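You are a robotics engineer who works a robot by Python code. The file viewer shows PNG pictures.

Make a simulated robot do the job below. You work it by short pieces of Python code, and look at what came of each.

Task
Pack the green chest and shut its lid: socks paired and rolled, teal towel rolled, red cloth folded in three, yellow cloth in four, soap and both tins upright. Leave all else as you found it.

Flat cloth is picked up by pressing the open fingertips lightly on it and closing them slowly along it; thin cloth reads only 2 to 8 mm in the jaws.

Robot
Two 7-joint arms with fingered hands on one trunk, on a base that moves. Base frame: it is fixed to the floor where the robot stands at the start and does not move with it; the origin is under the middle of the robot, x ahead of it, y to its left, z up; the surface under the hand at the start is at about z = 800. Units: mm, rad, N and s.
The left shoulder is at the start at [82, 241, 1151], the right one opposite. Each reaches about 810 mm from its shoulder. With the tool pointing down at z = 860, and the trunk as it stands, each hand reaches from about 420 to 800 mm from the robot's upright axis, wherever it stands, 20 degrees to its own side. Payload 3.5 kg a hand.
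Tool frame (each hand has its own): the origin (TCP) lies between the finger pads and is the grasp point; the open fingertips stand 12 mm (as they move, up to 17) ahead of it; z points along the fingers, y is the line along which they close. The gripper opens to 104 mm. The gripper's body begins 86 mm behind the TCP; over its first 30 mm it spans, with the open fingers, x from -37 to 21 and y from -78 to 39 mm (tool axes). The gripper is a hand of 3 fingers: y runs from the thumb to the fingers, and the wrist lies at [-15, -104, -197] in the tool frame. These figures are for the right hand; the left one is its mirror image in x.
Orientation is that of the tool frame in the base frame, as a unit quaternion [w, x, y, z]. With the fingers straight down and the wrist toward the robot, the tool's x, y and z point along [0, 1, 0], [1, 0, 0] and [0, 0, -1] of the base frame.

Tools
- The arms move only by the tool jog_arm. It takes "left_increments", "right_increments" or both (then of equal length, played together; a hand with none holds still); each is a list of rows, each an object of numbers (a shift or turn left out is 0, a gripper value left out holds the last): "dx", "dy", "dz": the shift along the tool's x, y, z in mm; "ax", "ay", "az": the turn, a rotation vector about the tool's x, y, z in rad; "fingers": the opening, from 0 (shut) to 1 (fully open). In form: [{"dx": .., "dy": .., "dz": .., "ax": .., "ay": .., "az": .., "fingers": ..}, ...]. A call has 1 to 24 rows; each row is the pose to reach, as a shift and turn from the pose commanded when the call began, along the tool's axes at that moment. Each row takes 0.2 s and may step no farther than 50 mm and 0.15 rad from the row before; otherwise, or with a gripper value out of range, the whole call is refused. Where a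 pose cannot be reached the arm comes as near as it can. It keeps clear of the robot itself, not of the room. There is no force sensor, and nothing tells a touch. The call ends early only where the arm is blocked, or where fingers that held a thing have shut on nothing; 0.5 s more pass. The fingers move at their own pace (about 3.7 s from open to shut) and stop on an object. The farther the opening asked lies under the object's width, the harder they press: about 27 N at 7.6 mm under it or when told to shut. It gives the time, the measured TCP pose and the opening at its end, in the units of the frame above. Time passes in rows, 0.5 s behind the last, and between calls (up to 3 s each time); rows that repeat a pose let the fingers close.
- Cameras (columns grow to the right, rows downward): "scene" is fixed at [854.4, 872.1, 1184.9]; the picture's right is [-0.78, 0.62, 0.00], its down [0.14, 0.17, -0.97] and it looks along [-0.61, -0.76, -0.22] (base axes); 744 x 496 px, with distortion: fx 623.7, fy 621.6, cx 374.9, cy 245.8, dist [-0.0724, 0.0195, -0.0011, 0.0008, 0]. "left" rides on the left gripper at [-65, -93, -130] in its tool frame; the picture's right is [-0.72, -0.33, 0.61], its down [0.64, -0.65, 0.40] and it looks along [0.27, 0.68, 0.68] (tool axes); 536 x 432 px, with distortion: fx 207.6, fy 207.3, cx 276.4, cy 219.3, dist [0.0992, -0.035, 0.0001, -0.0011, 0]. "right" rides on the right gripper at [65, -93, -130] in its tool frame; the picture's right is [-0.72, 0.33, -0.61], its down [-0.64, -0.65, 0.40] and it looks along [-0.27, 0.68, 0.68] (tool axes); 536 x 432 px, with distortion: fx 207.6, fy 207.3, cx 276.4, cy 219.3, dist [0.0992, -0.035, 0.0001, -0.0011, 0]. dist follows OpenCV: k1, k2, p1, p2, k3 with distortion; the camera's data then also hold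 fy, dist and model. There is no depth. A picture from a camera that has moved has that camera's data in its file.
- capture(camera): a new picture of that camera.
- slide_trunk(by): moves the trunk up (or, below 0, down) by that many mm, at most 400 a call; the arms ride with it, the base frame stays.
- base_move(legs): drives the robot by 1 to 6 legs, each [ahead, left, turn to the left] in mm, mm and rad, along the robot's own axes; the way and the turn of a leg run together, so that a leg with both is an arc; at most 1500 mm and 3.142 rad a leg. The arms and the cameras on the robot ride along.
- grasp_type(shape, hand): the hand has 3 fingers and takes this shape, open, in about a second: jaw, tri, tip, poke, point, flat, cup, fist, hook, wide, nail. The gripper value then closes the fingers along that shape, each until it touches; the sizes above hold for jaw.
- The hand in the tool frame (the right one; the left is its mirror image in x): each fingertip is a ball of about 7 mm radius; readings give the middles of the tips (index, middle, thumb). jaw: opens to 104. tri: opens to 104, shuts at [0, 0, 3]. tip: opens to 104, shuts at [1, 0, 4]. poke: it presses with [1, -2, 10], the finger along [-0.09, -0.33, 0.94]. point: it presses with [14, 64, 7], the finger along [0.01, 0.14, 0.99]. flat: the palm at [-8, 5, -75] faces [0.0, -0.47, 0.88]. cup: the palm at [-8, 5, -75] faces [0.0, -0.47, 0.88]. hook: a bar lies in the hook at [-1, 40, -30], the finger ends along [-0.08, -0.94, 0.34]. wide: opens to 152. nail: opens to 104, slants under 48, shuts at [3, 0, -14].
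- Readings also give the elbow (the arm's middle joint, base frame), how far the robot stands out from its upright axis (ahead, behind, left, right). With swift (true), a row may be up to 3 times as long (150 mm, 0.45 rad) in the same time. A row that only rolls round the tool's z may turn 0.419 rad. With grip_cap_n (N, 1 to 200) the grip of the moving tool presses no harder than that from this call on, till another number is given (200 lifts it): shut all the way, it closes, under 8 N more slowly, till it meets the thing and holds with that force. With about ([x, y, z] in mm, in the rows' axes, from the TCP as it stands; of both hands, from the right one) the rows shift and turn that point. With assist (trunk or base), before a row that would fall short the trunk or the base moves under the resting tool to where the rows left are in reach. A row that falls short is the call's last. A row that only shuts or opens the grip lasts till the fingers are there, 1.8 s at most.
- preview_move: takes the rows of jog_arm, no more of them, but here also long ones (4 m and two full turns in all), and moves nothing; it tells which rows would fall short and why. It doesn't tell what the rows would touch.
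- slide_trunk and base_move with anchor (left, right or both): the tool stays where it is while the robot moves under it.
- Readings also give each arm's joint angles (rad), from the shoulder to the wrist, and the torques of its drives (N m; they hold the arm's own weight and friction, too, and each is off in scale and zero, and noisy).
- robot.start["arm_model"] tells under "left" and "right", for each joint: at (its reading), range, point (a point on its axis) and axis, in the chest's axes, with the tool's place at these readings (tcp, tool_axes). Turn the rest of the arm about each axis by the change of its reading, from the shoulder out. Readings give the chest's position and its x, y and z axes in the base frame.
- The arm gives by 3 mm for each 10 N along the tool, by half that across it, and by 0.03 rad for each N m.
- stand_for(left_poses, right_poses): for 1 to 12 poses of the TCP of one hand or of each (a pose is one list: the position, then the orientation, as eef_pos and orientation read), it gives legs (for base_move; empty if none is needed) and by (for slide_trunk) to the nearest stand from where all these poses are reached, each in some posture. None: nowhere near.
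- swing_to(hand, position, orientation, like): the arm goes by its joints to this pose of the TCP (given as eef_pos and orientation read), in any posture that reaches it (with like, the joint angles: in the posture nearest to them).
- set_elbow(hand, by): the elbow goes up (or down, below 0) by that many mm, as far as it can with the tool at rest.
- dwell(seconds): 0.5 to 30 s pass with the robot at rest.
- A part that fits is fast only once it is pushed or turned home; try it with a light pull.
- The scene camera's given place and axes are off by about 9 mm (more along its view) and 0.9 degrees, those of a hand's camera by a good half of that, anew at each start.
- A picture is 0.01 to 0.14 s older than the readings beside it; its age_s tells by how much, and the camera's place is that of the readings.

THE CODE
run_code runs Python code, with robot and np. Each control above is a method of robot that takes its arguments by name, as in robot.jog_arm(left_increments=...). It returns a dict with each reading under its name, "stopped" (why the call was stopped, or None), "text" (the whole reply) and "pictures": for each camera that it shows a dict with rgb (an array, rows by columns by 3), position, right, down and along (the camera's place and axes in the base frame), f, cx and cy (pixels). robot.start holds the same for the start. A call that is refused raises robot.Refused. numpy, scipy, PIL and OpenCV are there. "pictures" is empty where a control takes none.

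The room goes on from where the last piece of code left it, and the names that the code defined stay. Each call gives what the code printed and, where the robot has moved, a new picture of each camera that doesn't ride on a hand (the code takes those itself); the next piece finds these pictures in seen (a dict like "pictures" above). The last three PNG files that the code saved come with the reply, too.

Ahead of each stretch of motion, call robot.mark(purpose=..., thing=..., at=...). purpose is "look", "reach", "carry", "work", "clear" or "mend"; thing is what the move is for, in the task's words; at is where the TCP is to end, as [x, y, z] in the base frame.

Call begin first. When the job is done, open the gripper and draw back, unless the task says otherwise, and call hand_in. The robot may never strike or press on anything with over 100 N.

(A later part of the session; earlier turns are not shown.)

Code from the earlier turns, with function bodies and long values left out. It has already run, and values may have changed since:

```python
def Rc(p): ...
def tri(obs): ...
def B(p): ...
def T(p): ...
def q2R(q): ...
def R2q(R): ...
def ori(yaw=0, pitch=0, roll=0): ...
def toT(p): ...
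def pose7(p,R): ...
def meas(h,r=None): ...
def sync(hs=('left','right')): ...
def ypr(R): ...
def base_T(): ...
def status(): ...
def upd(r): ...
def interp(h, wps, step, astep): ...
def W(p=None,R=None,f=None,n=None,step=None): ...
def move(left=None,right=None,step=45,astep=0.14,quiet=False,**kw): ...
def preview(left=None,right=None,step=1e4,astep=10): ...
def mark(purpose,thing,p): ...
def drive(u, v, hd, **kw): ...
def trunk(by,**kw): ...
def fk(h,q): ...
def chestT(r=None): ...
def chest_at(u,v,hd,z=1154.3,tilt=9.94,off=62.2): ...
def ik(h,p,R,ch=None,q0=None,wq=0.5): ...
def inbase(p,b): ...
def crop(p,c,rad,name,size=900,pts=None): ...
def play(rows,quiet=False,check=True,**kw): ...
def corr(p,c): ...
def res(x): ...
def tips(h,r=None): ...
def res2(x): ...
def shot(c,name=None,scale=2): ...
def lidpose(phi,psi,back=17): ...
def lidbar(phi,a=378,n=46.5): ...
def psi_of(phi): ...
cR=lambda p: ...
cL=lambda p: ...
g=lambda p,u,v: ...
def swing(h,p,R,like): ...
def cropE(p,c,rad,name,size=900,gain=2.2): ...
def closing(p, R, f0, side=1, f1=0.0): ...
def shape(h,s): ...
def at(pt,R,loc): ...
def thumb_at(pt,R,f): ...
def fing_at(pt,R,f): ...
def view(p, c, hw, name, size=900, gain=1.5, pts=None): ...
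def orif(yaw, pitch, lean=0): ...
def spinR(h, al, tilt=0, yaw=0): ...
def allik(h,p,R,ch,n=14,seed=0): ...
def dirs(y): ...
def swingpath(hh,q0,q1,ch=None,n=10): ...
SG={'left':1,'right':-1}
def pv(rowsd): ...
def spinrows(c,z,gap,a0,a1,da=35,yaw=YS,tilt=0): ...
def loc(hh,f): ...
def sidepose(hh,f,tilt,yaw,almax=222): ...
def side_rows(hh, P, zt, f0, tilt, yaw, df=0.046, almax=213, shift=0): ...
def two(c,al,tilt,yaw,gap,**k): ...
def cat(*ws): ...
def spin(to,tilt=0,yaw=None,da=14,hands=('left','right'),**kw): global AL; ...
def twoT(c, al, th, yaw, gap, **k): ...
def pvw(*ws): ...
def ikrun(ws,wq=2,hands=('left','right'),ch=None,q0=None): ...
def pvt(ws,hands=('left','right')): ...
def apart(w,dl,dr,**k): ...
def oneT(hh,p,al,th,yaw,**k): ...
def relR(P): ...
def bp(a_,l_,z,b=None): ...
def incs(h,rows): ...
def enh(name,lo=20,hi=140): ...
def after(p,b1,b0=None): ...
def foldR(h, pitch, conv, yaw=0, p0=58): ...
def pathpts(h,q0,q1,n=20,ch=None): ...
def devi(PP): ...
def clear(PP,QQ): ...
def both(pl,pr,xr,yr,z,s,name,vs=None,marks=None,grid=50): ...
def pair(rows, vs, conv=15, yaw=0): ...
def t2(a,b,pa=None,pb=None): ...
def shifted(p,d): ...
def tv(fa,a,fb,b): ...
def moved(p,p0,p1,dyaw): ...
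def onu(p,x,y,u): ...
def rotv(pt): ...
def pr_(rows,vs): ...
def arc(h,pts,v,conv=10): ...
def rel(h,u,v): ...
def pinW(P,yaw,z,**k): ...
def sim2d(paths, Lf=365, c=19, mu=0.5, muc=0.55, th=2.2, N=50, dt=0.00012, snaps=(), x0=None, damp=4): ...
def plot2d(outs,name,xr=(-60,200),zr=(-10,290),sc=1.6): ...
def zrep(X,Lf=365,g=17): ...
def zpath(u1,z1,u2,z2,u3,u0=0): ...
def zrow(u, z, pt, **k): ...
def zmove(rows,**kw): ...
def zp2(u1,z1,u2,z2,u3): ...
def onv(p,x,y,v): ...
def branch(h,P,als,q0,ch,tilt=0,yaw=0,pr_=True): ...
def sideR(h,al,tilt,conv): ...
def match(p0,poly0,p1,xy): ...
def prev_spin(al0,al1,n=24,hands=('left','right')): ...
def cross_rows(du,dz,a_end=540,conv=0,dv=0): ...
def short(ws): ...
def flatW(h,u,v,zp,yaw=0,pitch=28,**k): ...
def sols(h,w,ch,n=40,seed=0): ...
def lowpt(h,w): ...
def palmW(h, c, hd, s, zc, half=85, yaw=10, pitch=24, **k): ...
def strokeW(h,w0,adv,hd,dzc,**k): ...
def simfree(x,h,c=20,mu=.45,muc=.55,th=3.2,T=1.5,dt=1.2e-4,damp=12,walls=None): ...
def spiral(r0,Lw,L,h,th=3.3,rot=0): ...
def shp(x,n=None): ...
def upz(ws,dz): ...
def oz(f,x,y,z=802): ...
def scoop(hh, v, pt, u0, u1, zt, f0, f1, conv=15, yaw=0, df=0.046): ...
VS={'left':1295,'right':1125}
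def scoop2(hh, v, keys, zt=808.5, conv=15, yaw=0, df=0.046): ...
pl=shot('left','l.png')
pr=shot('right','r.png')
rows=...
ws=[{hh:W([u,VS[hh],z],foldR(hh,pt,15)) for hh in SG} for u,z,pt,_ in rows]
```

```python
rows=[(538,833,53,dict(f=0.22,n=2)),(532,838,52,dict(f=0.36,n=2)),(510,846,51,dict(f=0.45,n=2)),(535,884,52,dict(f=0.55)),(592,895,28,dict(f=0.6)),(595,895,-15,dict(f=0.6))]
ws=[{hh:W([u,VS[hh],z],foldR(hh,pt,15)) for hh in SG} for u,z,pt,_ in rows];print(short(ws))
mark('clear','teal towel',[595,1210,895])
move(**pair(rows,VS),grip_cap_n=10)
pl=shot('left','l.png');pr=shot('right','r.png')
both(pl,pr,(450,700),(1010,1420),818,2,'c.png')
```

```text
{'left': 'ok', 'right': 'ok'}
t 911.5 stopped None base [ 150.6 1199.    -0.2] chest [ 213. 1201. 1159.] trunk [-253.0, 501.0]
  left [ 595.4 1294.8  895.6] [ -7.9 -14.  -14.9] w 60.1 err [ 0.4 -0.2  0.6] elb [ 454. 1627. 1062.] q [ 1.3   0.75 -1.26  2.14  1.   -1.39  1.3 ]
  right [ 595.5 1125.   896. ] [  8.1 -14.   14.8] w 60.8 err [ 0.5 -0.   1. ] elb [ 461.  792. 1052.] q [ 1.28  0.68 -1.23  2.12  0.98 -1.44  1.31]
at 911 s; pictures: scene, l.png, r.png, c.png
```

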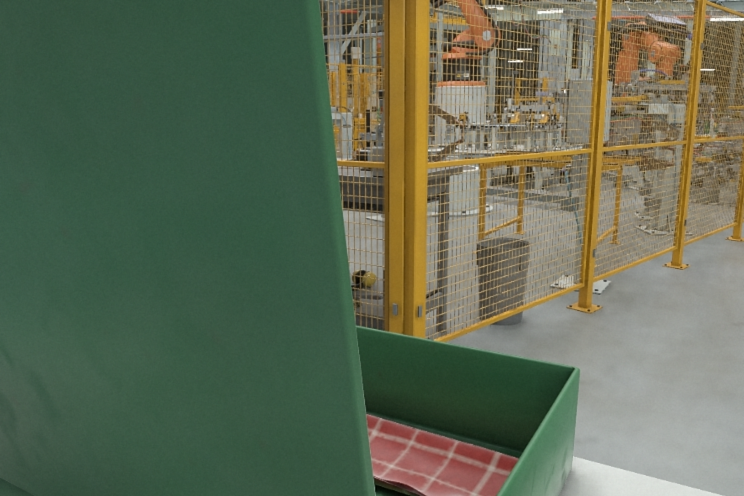

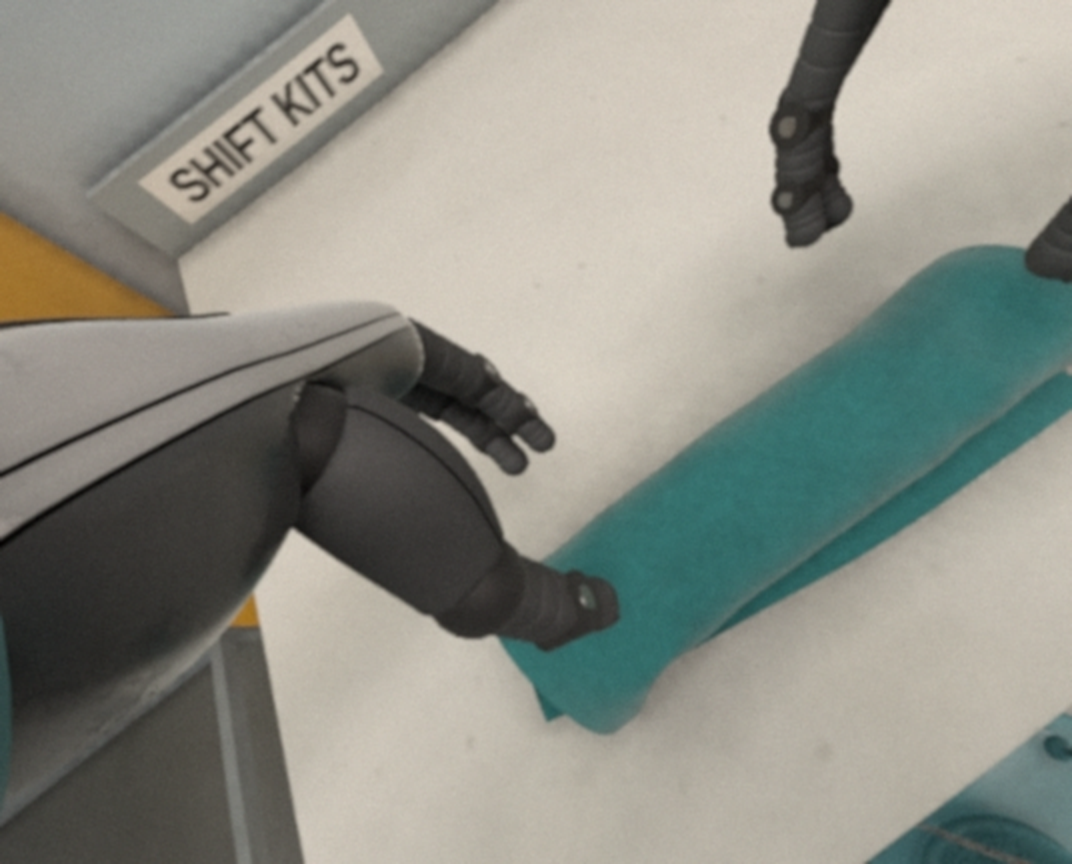

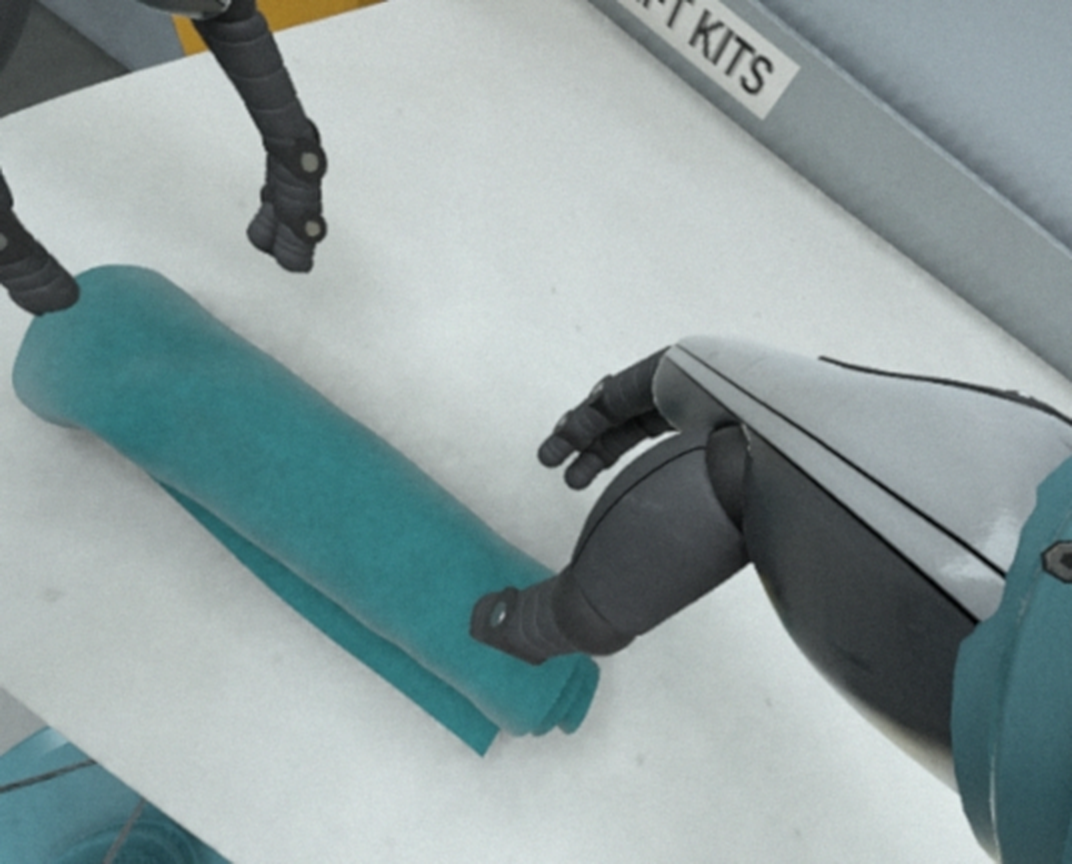

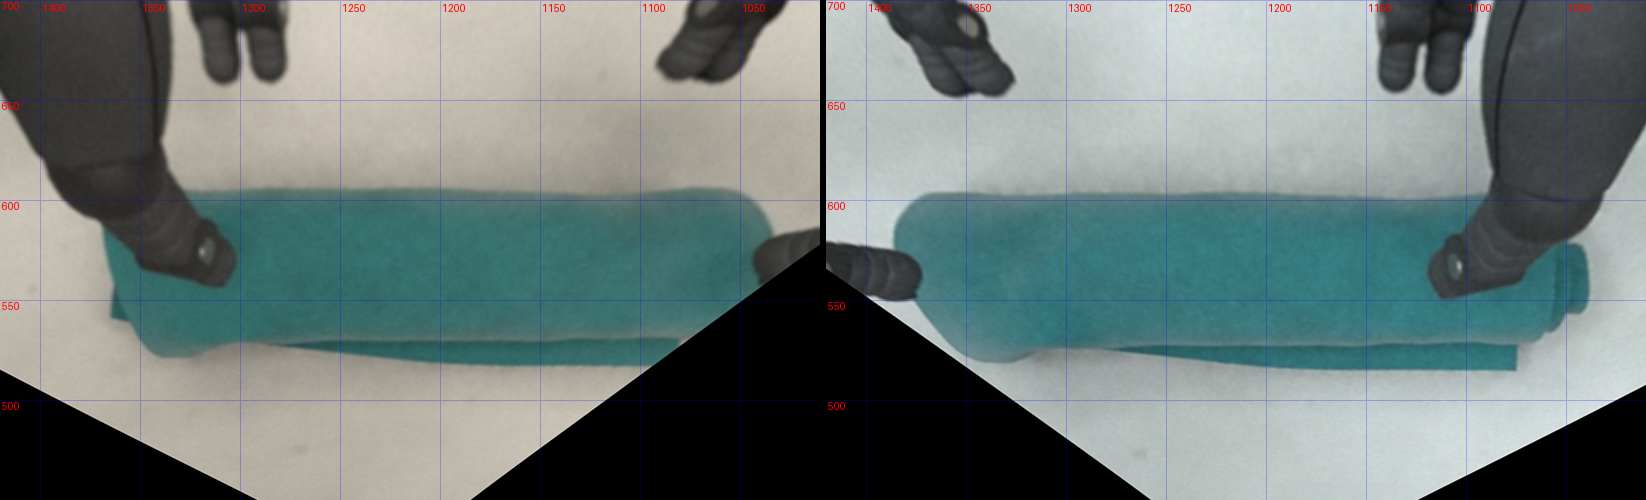

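```python
mark('reach','teal towel',[568,1208,821])
VS={'left':1292,'right':1122}
a_={}
for hh in SG:
    st=scoop2(hh,VS[hh],[(0.66,-38,622),(0.66,-38,622)])[0]
    r_=[W(st['p']+[2,0,16],st['R'],f=0.66),W(st['p'],st['R'],n=2)]+scoop2(hh,VS[hh],[(0.66,-38,622),(0.52,-30,613),(0.2,-40,582)])
    r_+=[W(r_[-1]['p'],r_[-1]['R'],f=0.0,n=4)];a_[hh]=r_;print(r_[-1]['p'].round())
move(**a_,grip_cap_n=10)
pl=shot('left','l.png');pr=shot('right','r.png')
```

```text
[ 571. 1292.  825.]
[ 571. 1122.  825.]
t 916.3 stopped None base [ 150.6 1199.    -0.2] chest [ 213. 1201. 1159.] trunk [-253.0, 501.0]
  left [ 571.6 1291.9  826.1] [-10.1 -38.6 -19.2] w 20.7 err [ 0.4 -0.1  1. ] elb [ 464. 1598. 1035.] q [ 1.23  0.64 -1.3   1.78  1.33 -1.4   1.1 ]
  right [ 571.5 1121.1  826.7] [ 10.2 -38.9  19.3] w 21.4 err [ 0.3 -0.9  1.6] elb [ 464.  815. 1026.] q [ 1.2   0.59 -1.26  1.76  1.3  -1.43  1.11]
at 916 s; pictures: scene, l.png, r.png
```

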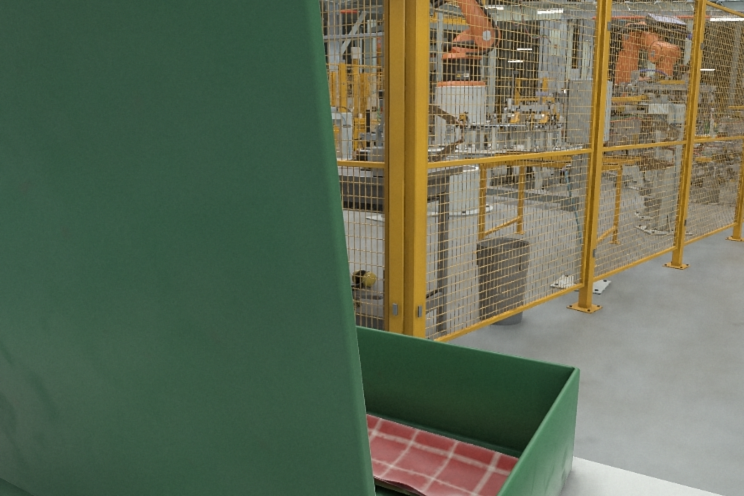

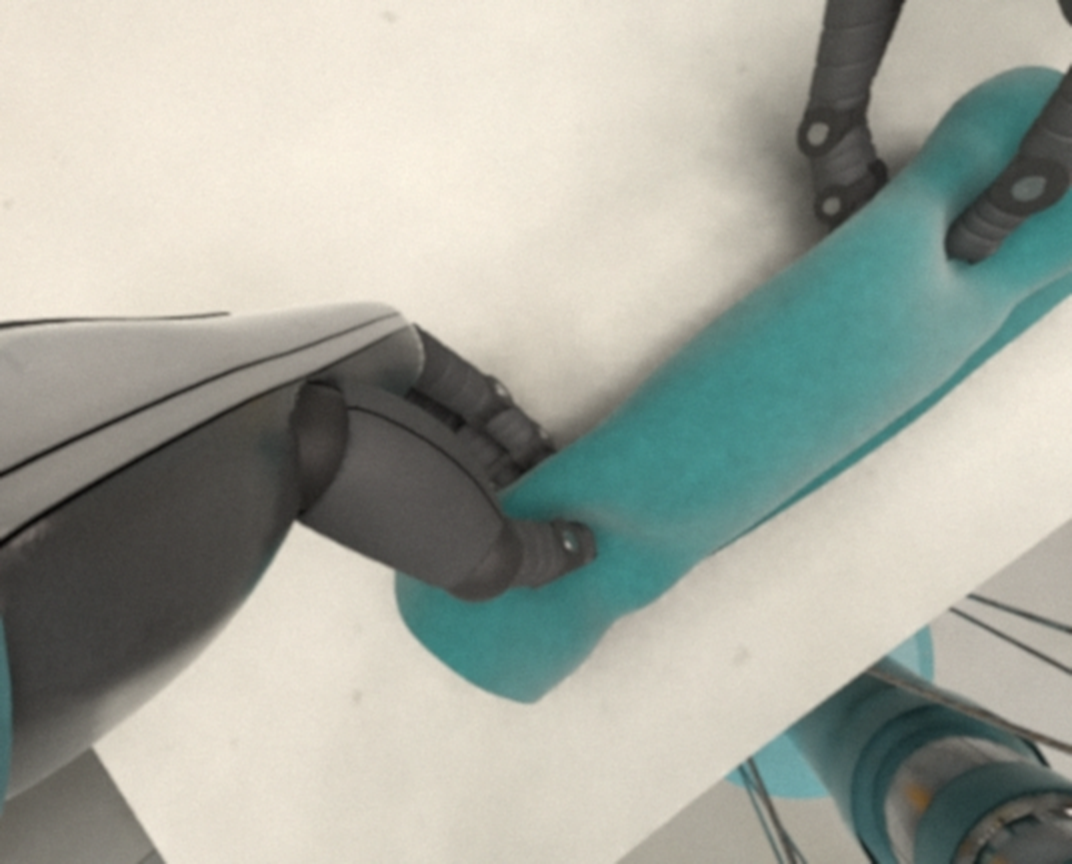

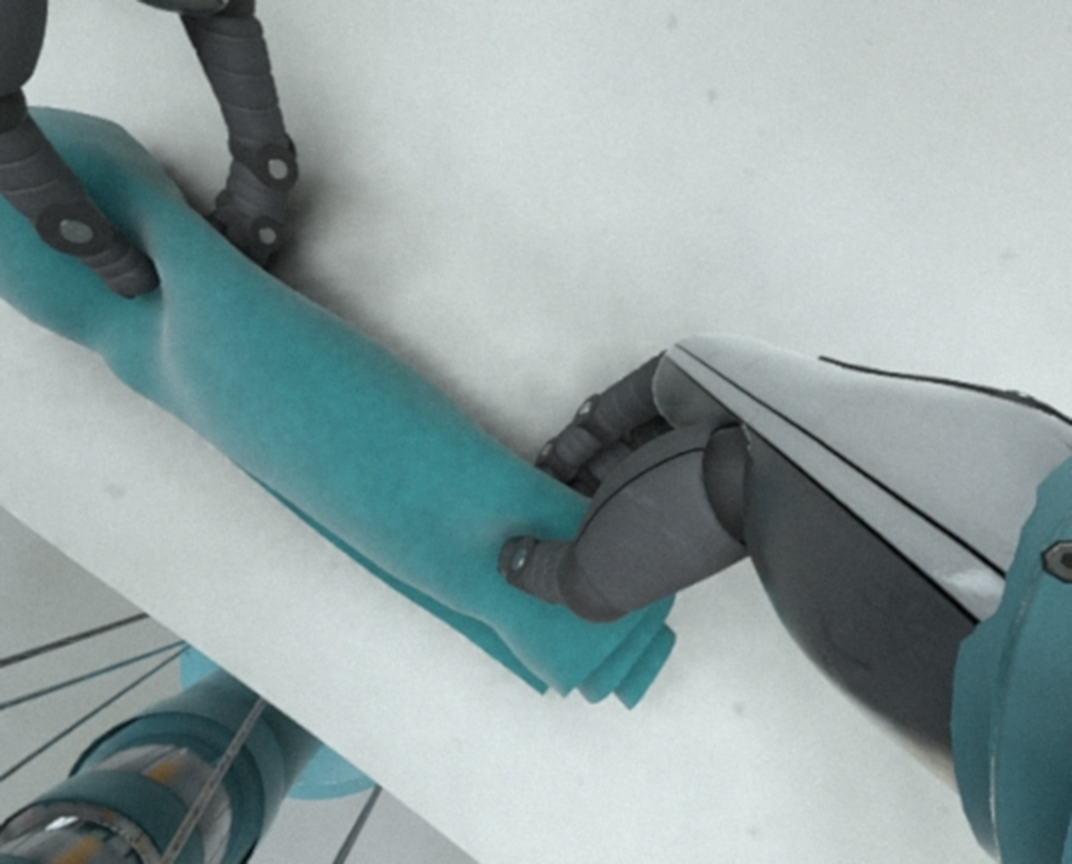

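```python
mark('carry','teal towel',[600,1207,1020])
rows=[(578,850,-30,dict(n=3)),(590,920,-12,dict(step=30)),(605,1020,-5,dict(step=35))]
ws=[{hh:W([u,VS[hh],z],foldR(hh,pt,15)) for hh in SG} for u,z,pt,_ in rows];print(short(ws))
move(**pair(rows,VS),grip_cap_n=10)
pl=shot('left','l.png');pr=shot('right','r.png')
```

```text
{'left': 'ok', 'right': 'ok'}
t 918.5 stopped None base [ 150.6 1199.    -0.2] chest [ 214. 1201. 1159.] trunk [-253.0, 501.0]
  left [ 605.8 1291.9 1020.4] [ -7.8  -4.1 -13.5] w 18.7 err [ 0.8 -0.1  0.4] elb [ 474. 1623. 1122.] q [ 1.55  0.73 -1.13  2.24  1.14 -1.56  1.35]
  right [ 605.5 1120.9 1020.6] [ 7.9 -4.4 13.1] w 19.9 err [ 0.5 -1.1  0.6] elb [ 481.  793. 1114.] q [ 1.52  0.67 -1.1   2.21  1.12 -1.61  1.35]
at 919 s; pictures: scene, l.png, r.png
```

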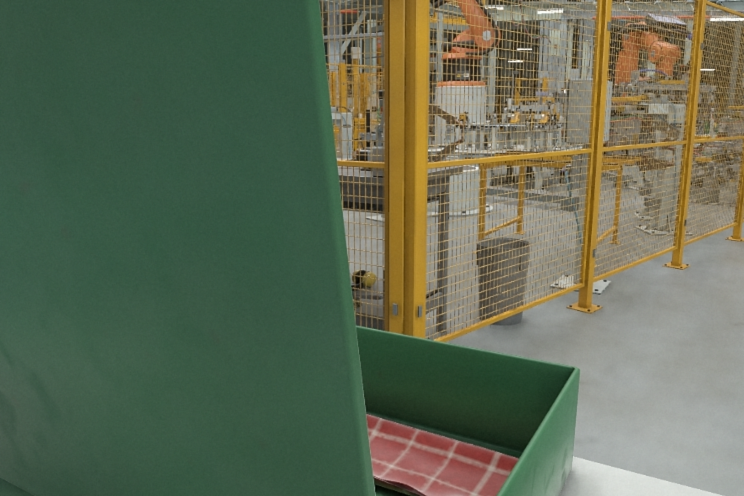

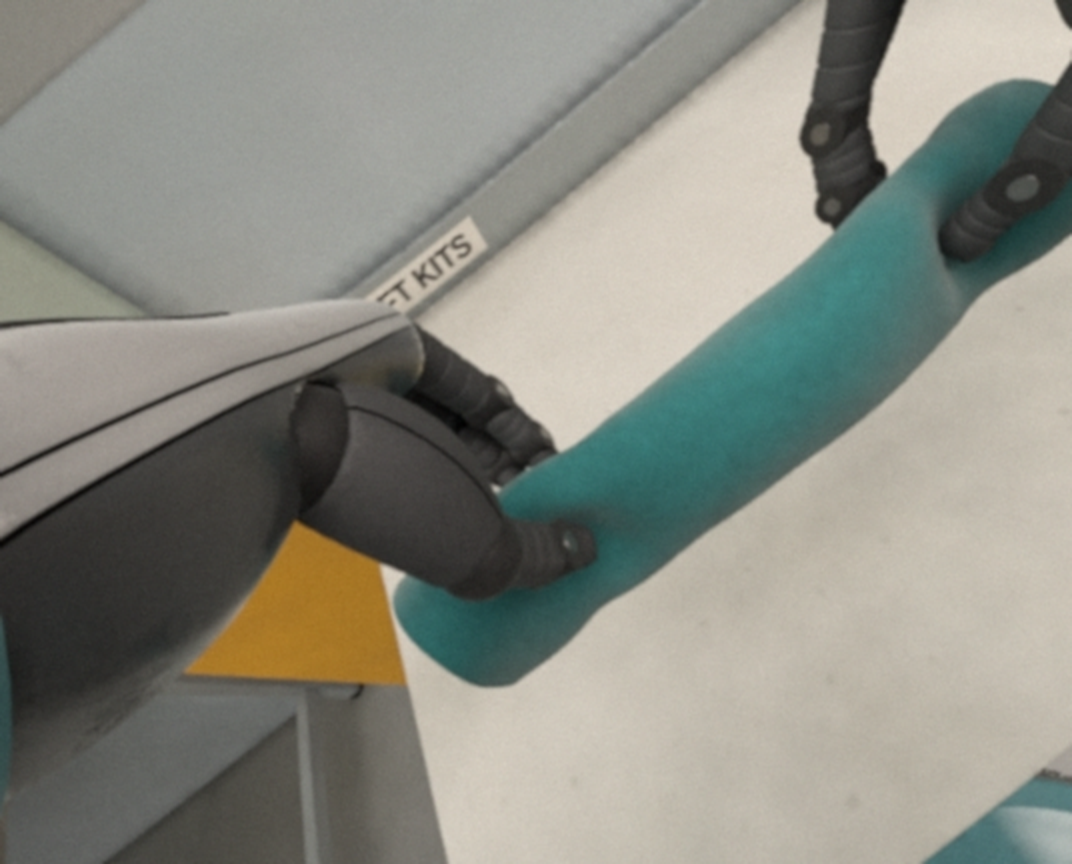

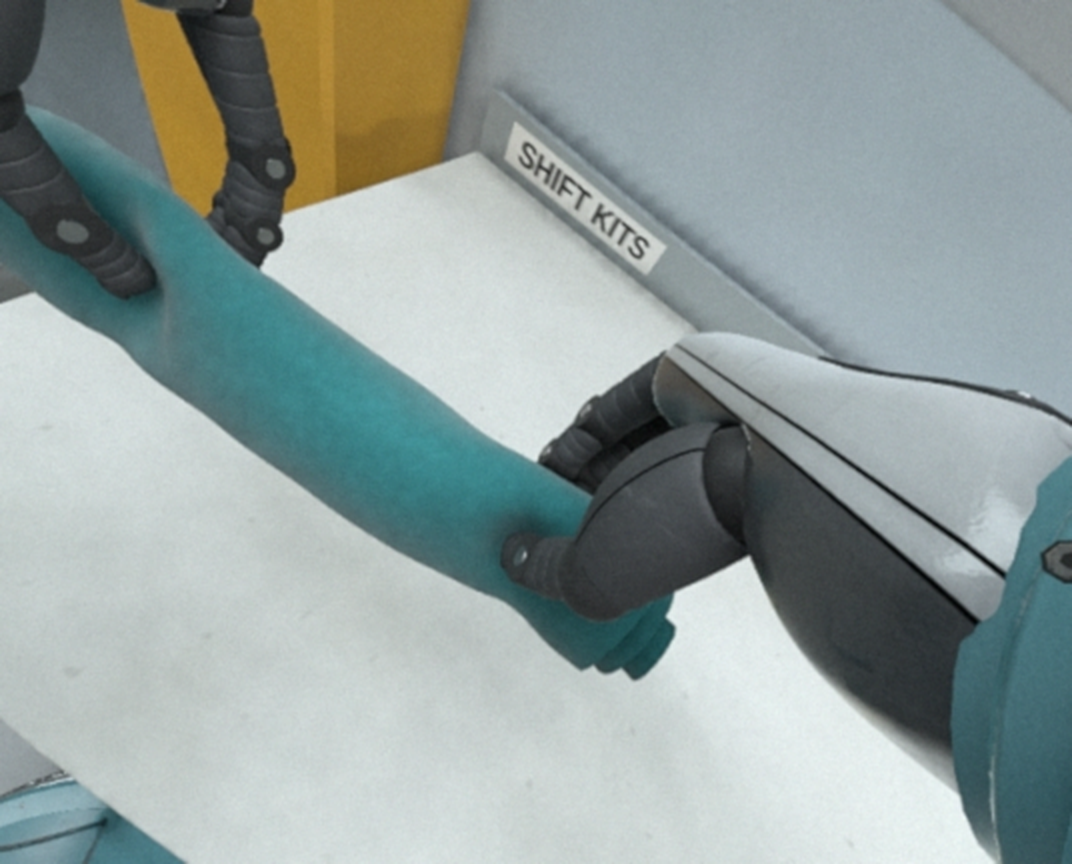

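```python
mark('carry','teal towel',[620,195,1020])
drive(165,169,2.1)
pl=shot('left','l.png');pr=shot('right','r.png');ps=shot('scene','s.png')
```

```text
t 924.4 stopped None base [158.  179.8   1.4] chest [ 222.  183. 1159.] trunk [-253.0, 501.0]
  left [ 610.9  285.5 1019.9] [ -6.1  -4.1 -13.6] w 18.7 err [0. 0. 0.] elb [ 469.  613. 1122.] q [ 1.55  0.73 -1.13  2.24  1.14 -1.56  1.35]
  right [ 616.4  115.1 1020.8] [ 9.6 -4.1 13.3] w 19.9 err [0. 0. 0.] elb [ 501. -218. 1114.] q [ 1.52  0.67 -1.1   2.22  1.11 -1.6   1.35]
at 925 s; pictures: scene, l.png, r.png, s.png
```

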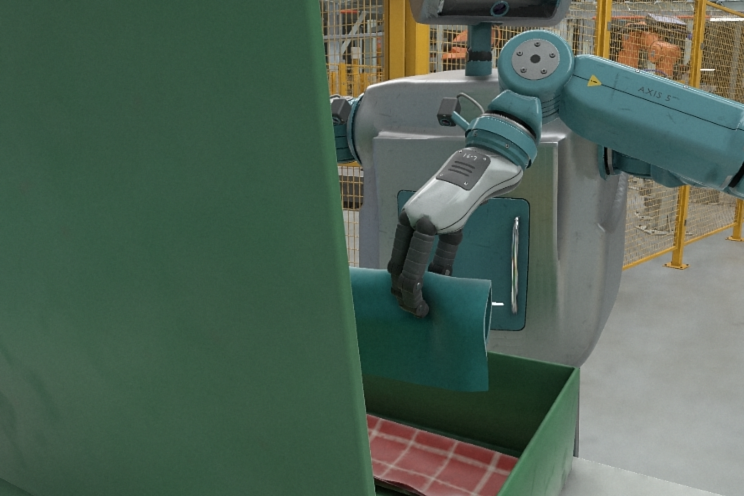

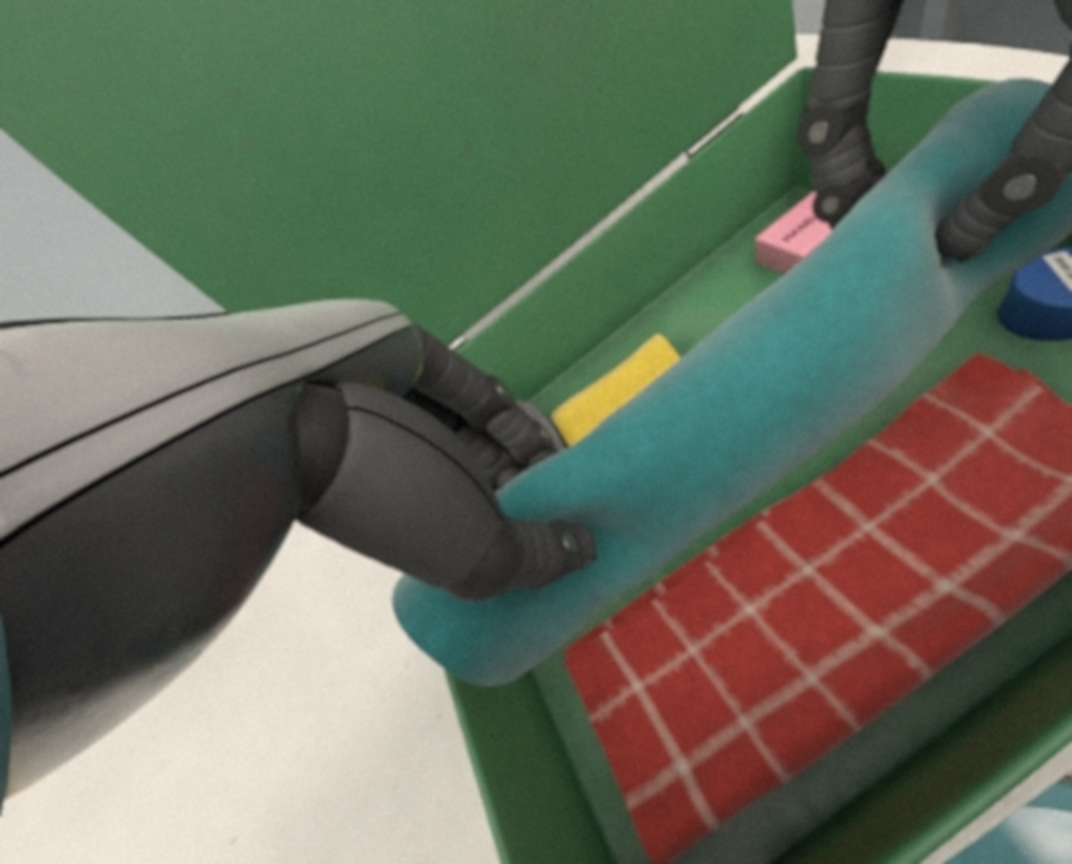

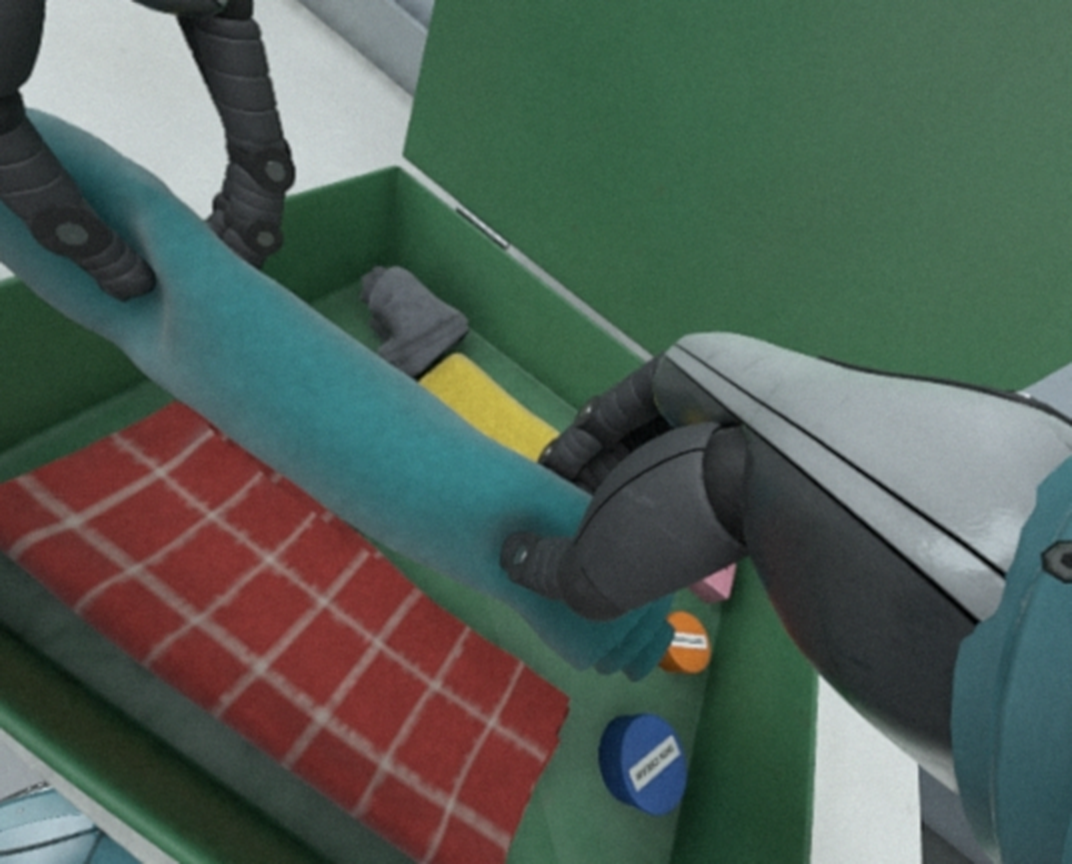

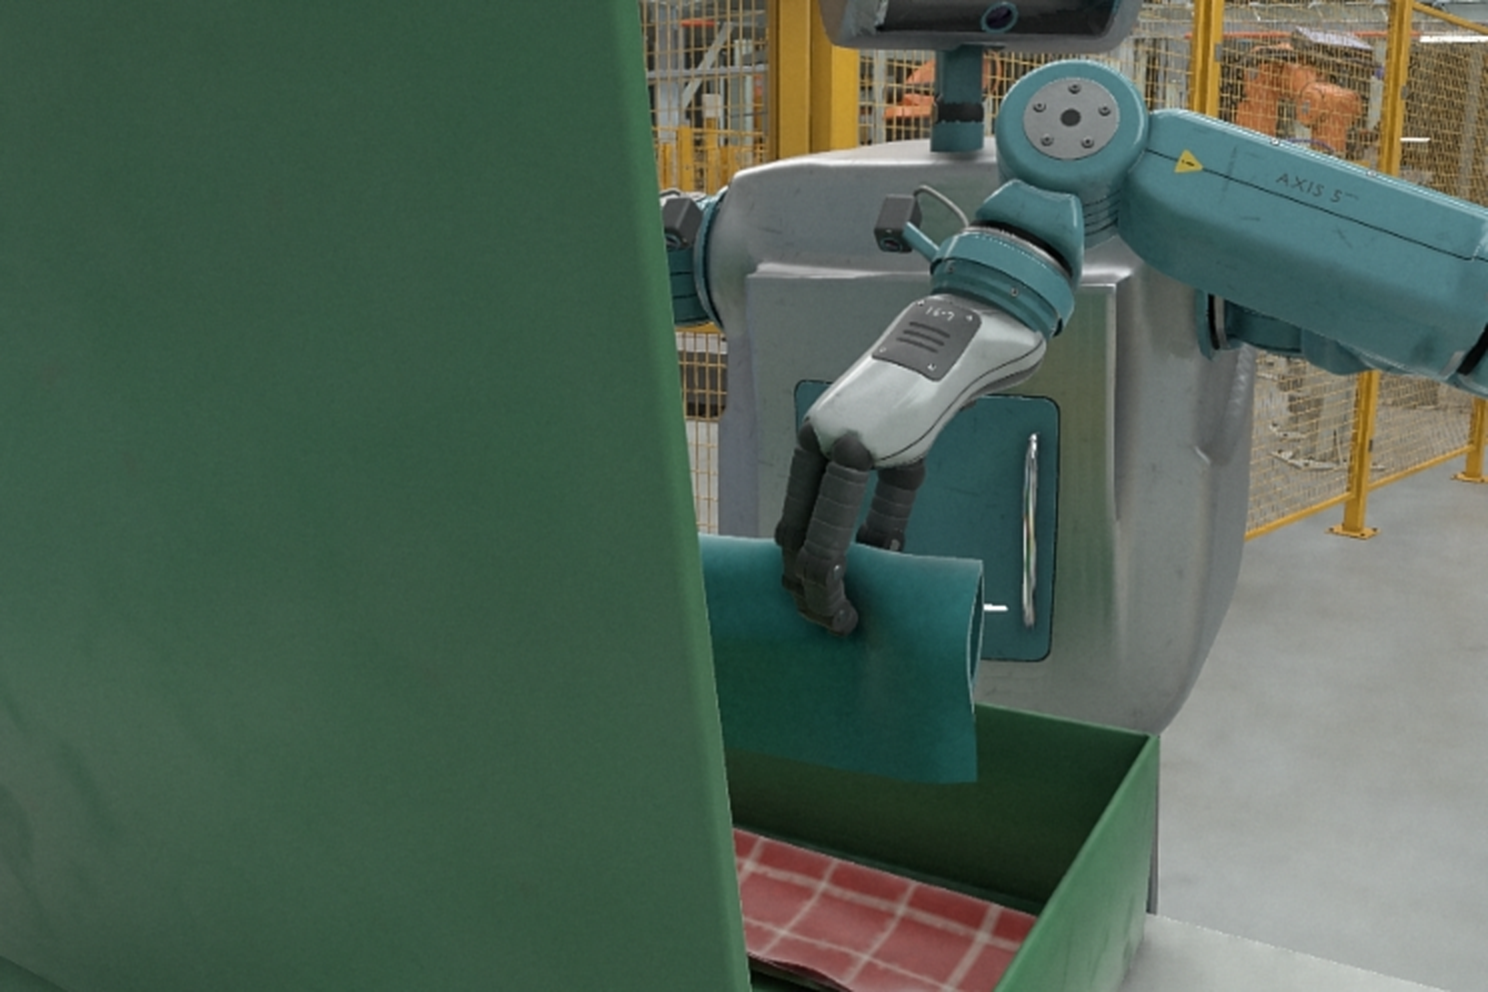

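```python
print(onu(ps,975,780,626),onu(ps,980,562,612),onu(ps,735,765,628))
both(pl,pr,(460,900),(-150,420),814,1.4,'c.png')
def cpair(rows,vc,gap=170,yaw=2.1):
    f_,l_=dirs(yaw)
    return {h:[W(np.array([u,vc,z])+l_*SG[h]*gap/2,foldR(h,pt,15,yaw),**k) for u,z,pt,k in rows] for h in SG}
rows=[(580,960,-12,{}),(572,902,-15,{}),(610,887,-20,dict(step=20)),(640,866,-30,dict(step=20)),(662,836,-38,dict(step=15))]
a_=cpair(rows,196);ws=[{h:a_[h][i] for h in SG} for i in range(len(rows))];print(short(ws));ikrun(ws[-2:])
```

```text
[626.  357.8 950.7] [ 612.   350.4 1044. ] [628.  236.9 929.5]
{'left': 'ok', 'right': 'ok'}
left [ 1.31  0.59 -1.24  1.73  1.25 -1.41  1.07] 0.0 elb [ 476.  577. 1053.] wr [ 643.  353. 1077.] cam [ 622.  259. 1036.]
left [ 1.29  0.48 -1.24  1.42  1.34 -1.42  0.9 ] 0.0 elb [ 489.  545. 1043.] wr [ 694.  354. 1044.] cam [ 668.  260. 1007.]
right [ 1.28  0.57 -1.2   1.71  1.23 -1.44  1.03] 0.0 elb [ 497. -190. 1046.] wr [ 654.   39. 1077.] cam [ 626.  132. 1036.]
right [ 1.27  0.45 -1.2   1.4   1.32 -1.45  0.86] 0.0 elb [ 508. -158. 1038.] wr [ 706.   40. 1044.] cam [ 672.  133. 1007.]
at 925 s; pictures: scene, c.png
```

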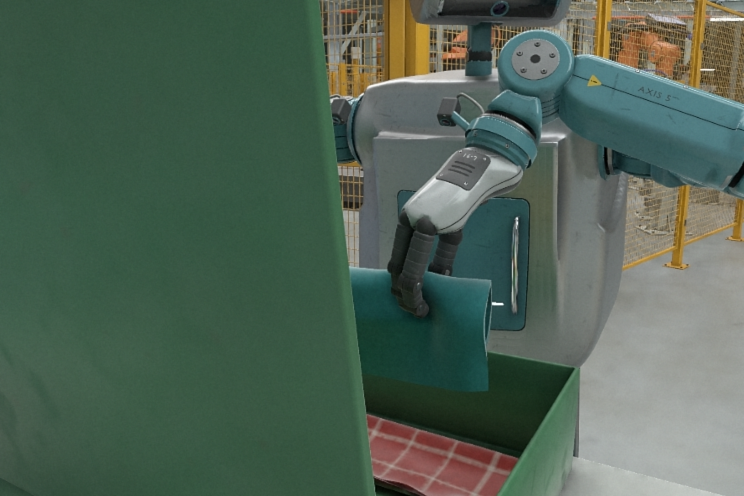

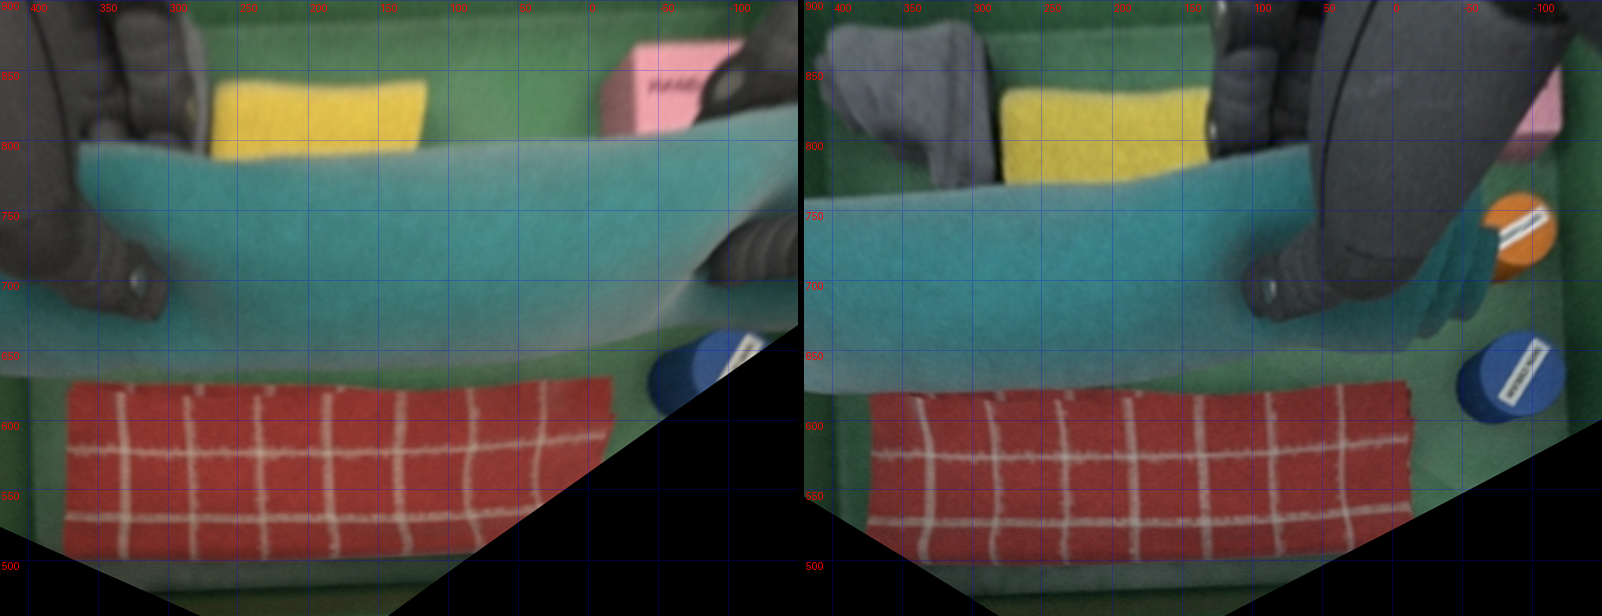

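```python
mark('carry','teal towel',[663,196,834])
rows=[(570,975,-10,{}),(540,926,-12,{}),(590,908,-15,dict(step=28)),(625,882,-22,dict(step=22))]
move(**cpair(rows,196,yaw=1.5),grip_cap_n=10)
pl=shot('left','l.png');pr=shot('right','r.png');ps=shot('scene','s.png')
```

```text
t 928.0 stopped None base [157.9 179.5   1.4] chest [ 222.  183. 1158.] trunk [-253.0, 501.0]
  left [622.9 281.5 882.1] [ -7.1 -20.8 -15.8] w 16.8 err [0.1 0.6 0.1] elb [ 466.  597. 1061.] q [ 1.33  0.68 -1.27  1.94  1.14 -1.37  1.18]
  right [627.  110.8 881.9] [  9.8 -21.   16. ] w 17.9 err [-0.2 -0.3 -0.1] elb [ 488. -212. 1053.] q [ 1.3   0.65 -1.23  1.93  1.12 -1.4   1.19]
at 928 s; pictures: scene, l.png, r.png, s.png
```

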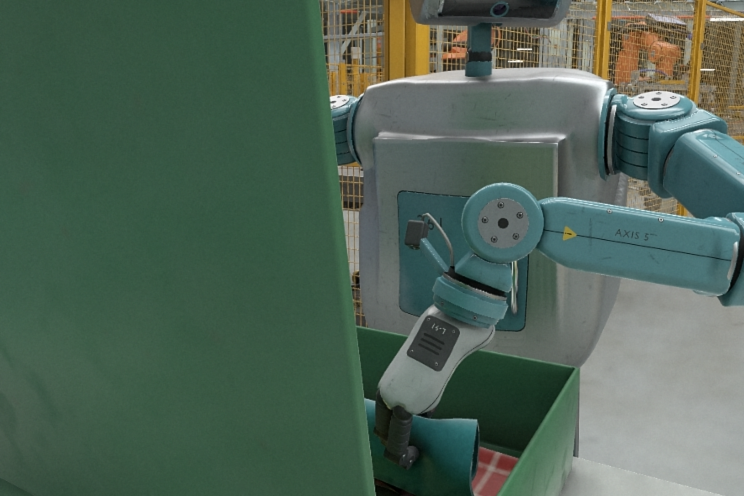

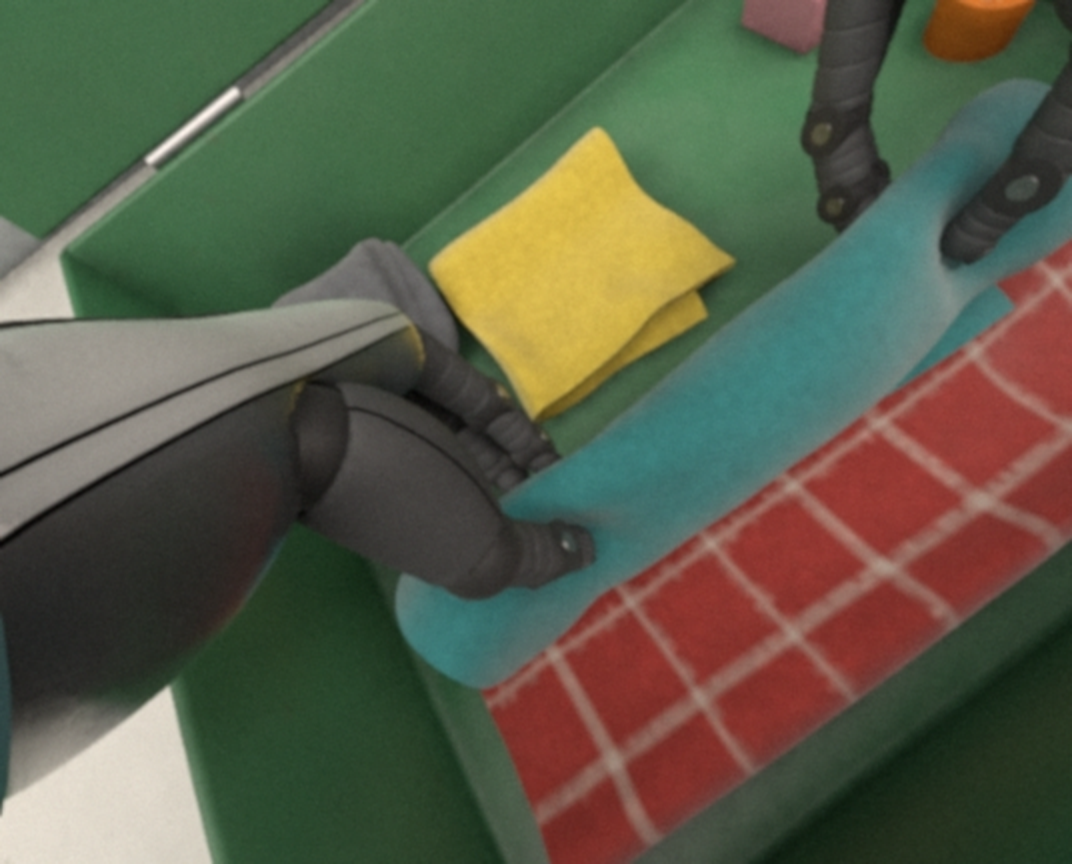

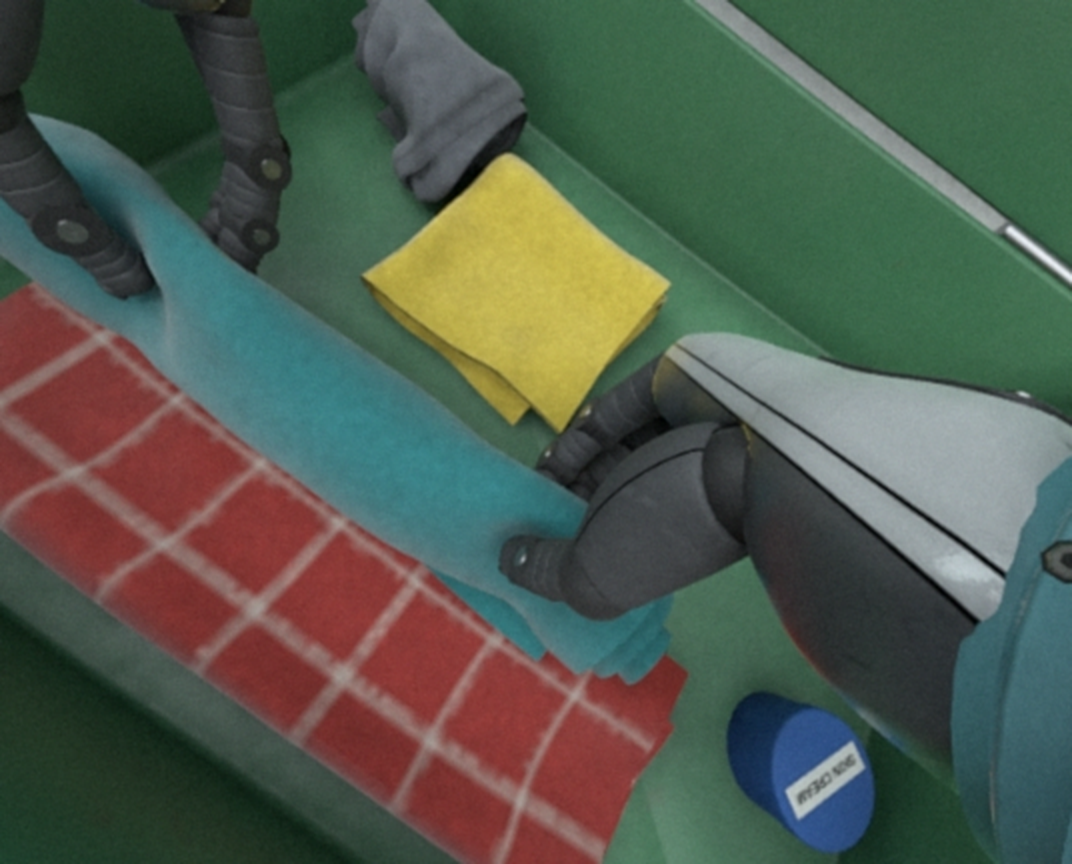

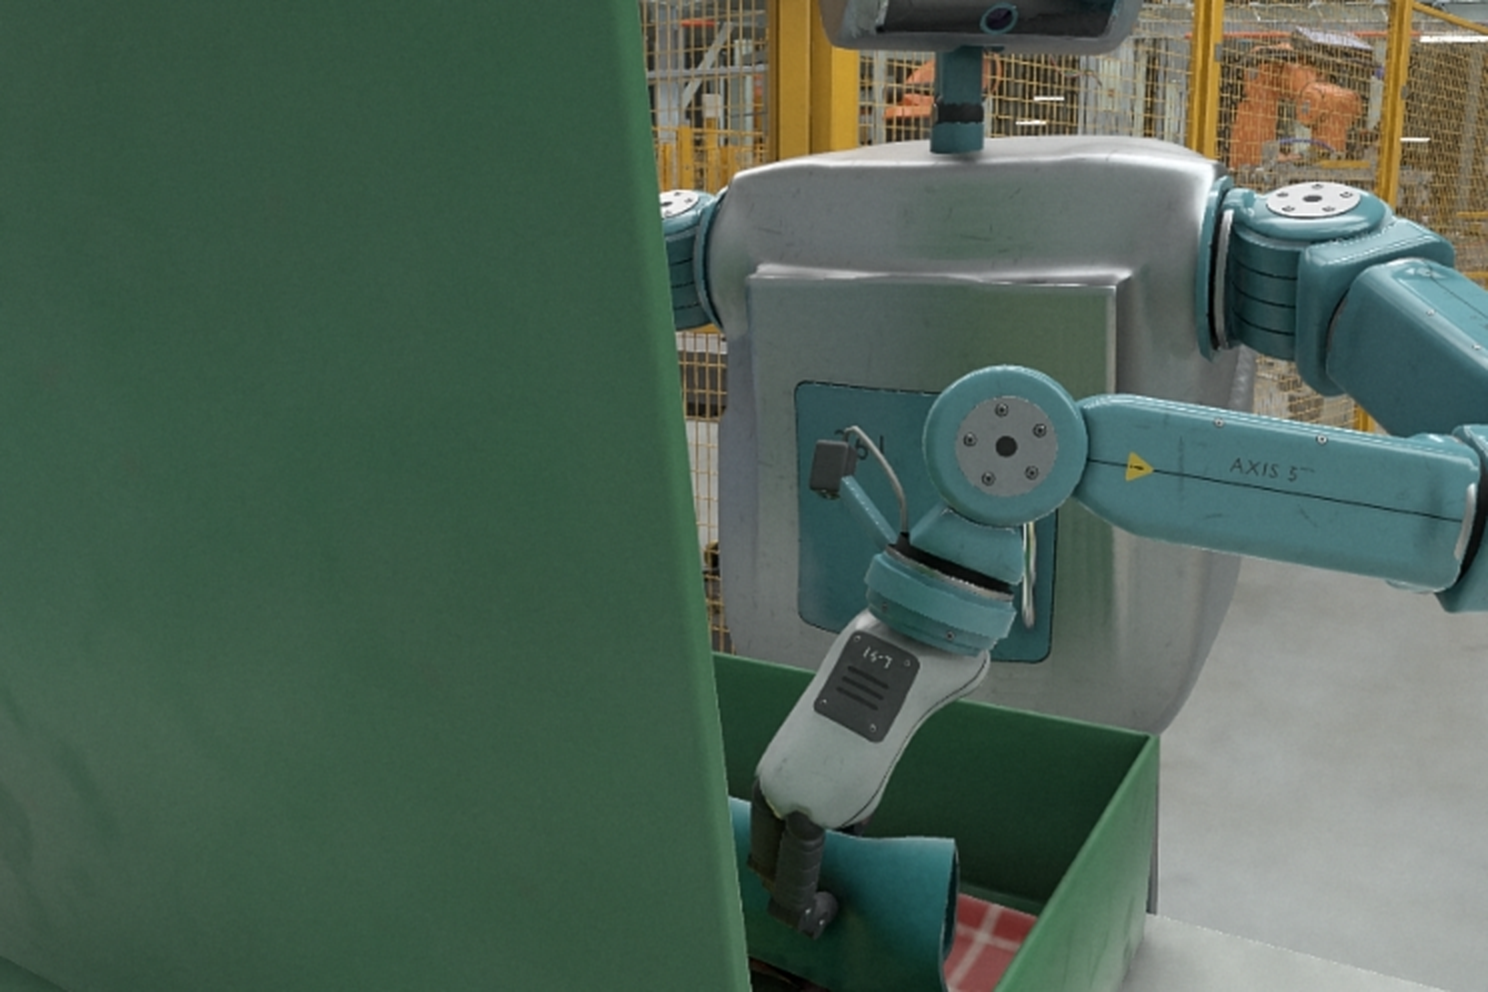

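```python
rows=[(646,858,-28,dict(step=16)),(658,836,-32,dict(step=12))]
move(**cpair(rows,196,yaw=1.5),grip_cap_n=10)
pl=shot('left','l.png');pr=shot('right','r.png');both(pl,pr,(560,800),(0,400),818,2,'c.png')
```

```text
t 929.6 stopped None base [157.9 179.5   1.4] chest [ 222.  183. 1158.] trunk [-253.0, 501.0]
  left [655.7 281.2 837.1] [ -8.  -30.9 -17.5] w 16.4 err [-0.1  0.2  1.1] elb [ 482.  561. 1046.] q [ 1.3   0.54 -1.28  1.56  1.28 -1.35  0.96]
  right [660.1 110.1 836.4] [ 10.7 -30.8  17.6] w 15.6 err [-0.1 -0.9  0.4] elb [ 500. -178. 1039.] q [ 1.27  0.52 -1.24  1.56  1.25 -1.38  0.96]
at 930 s; pictures: scene, l.png, r.png, c.png
```

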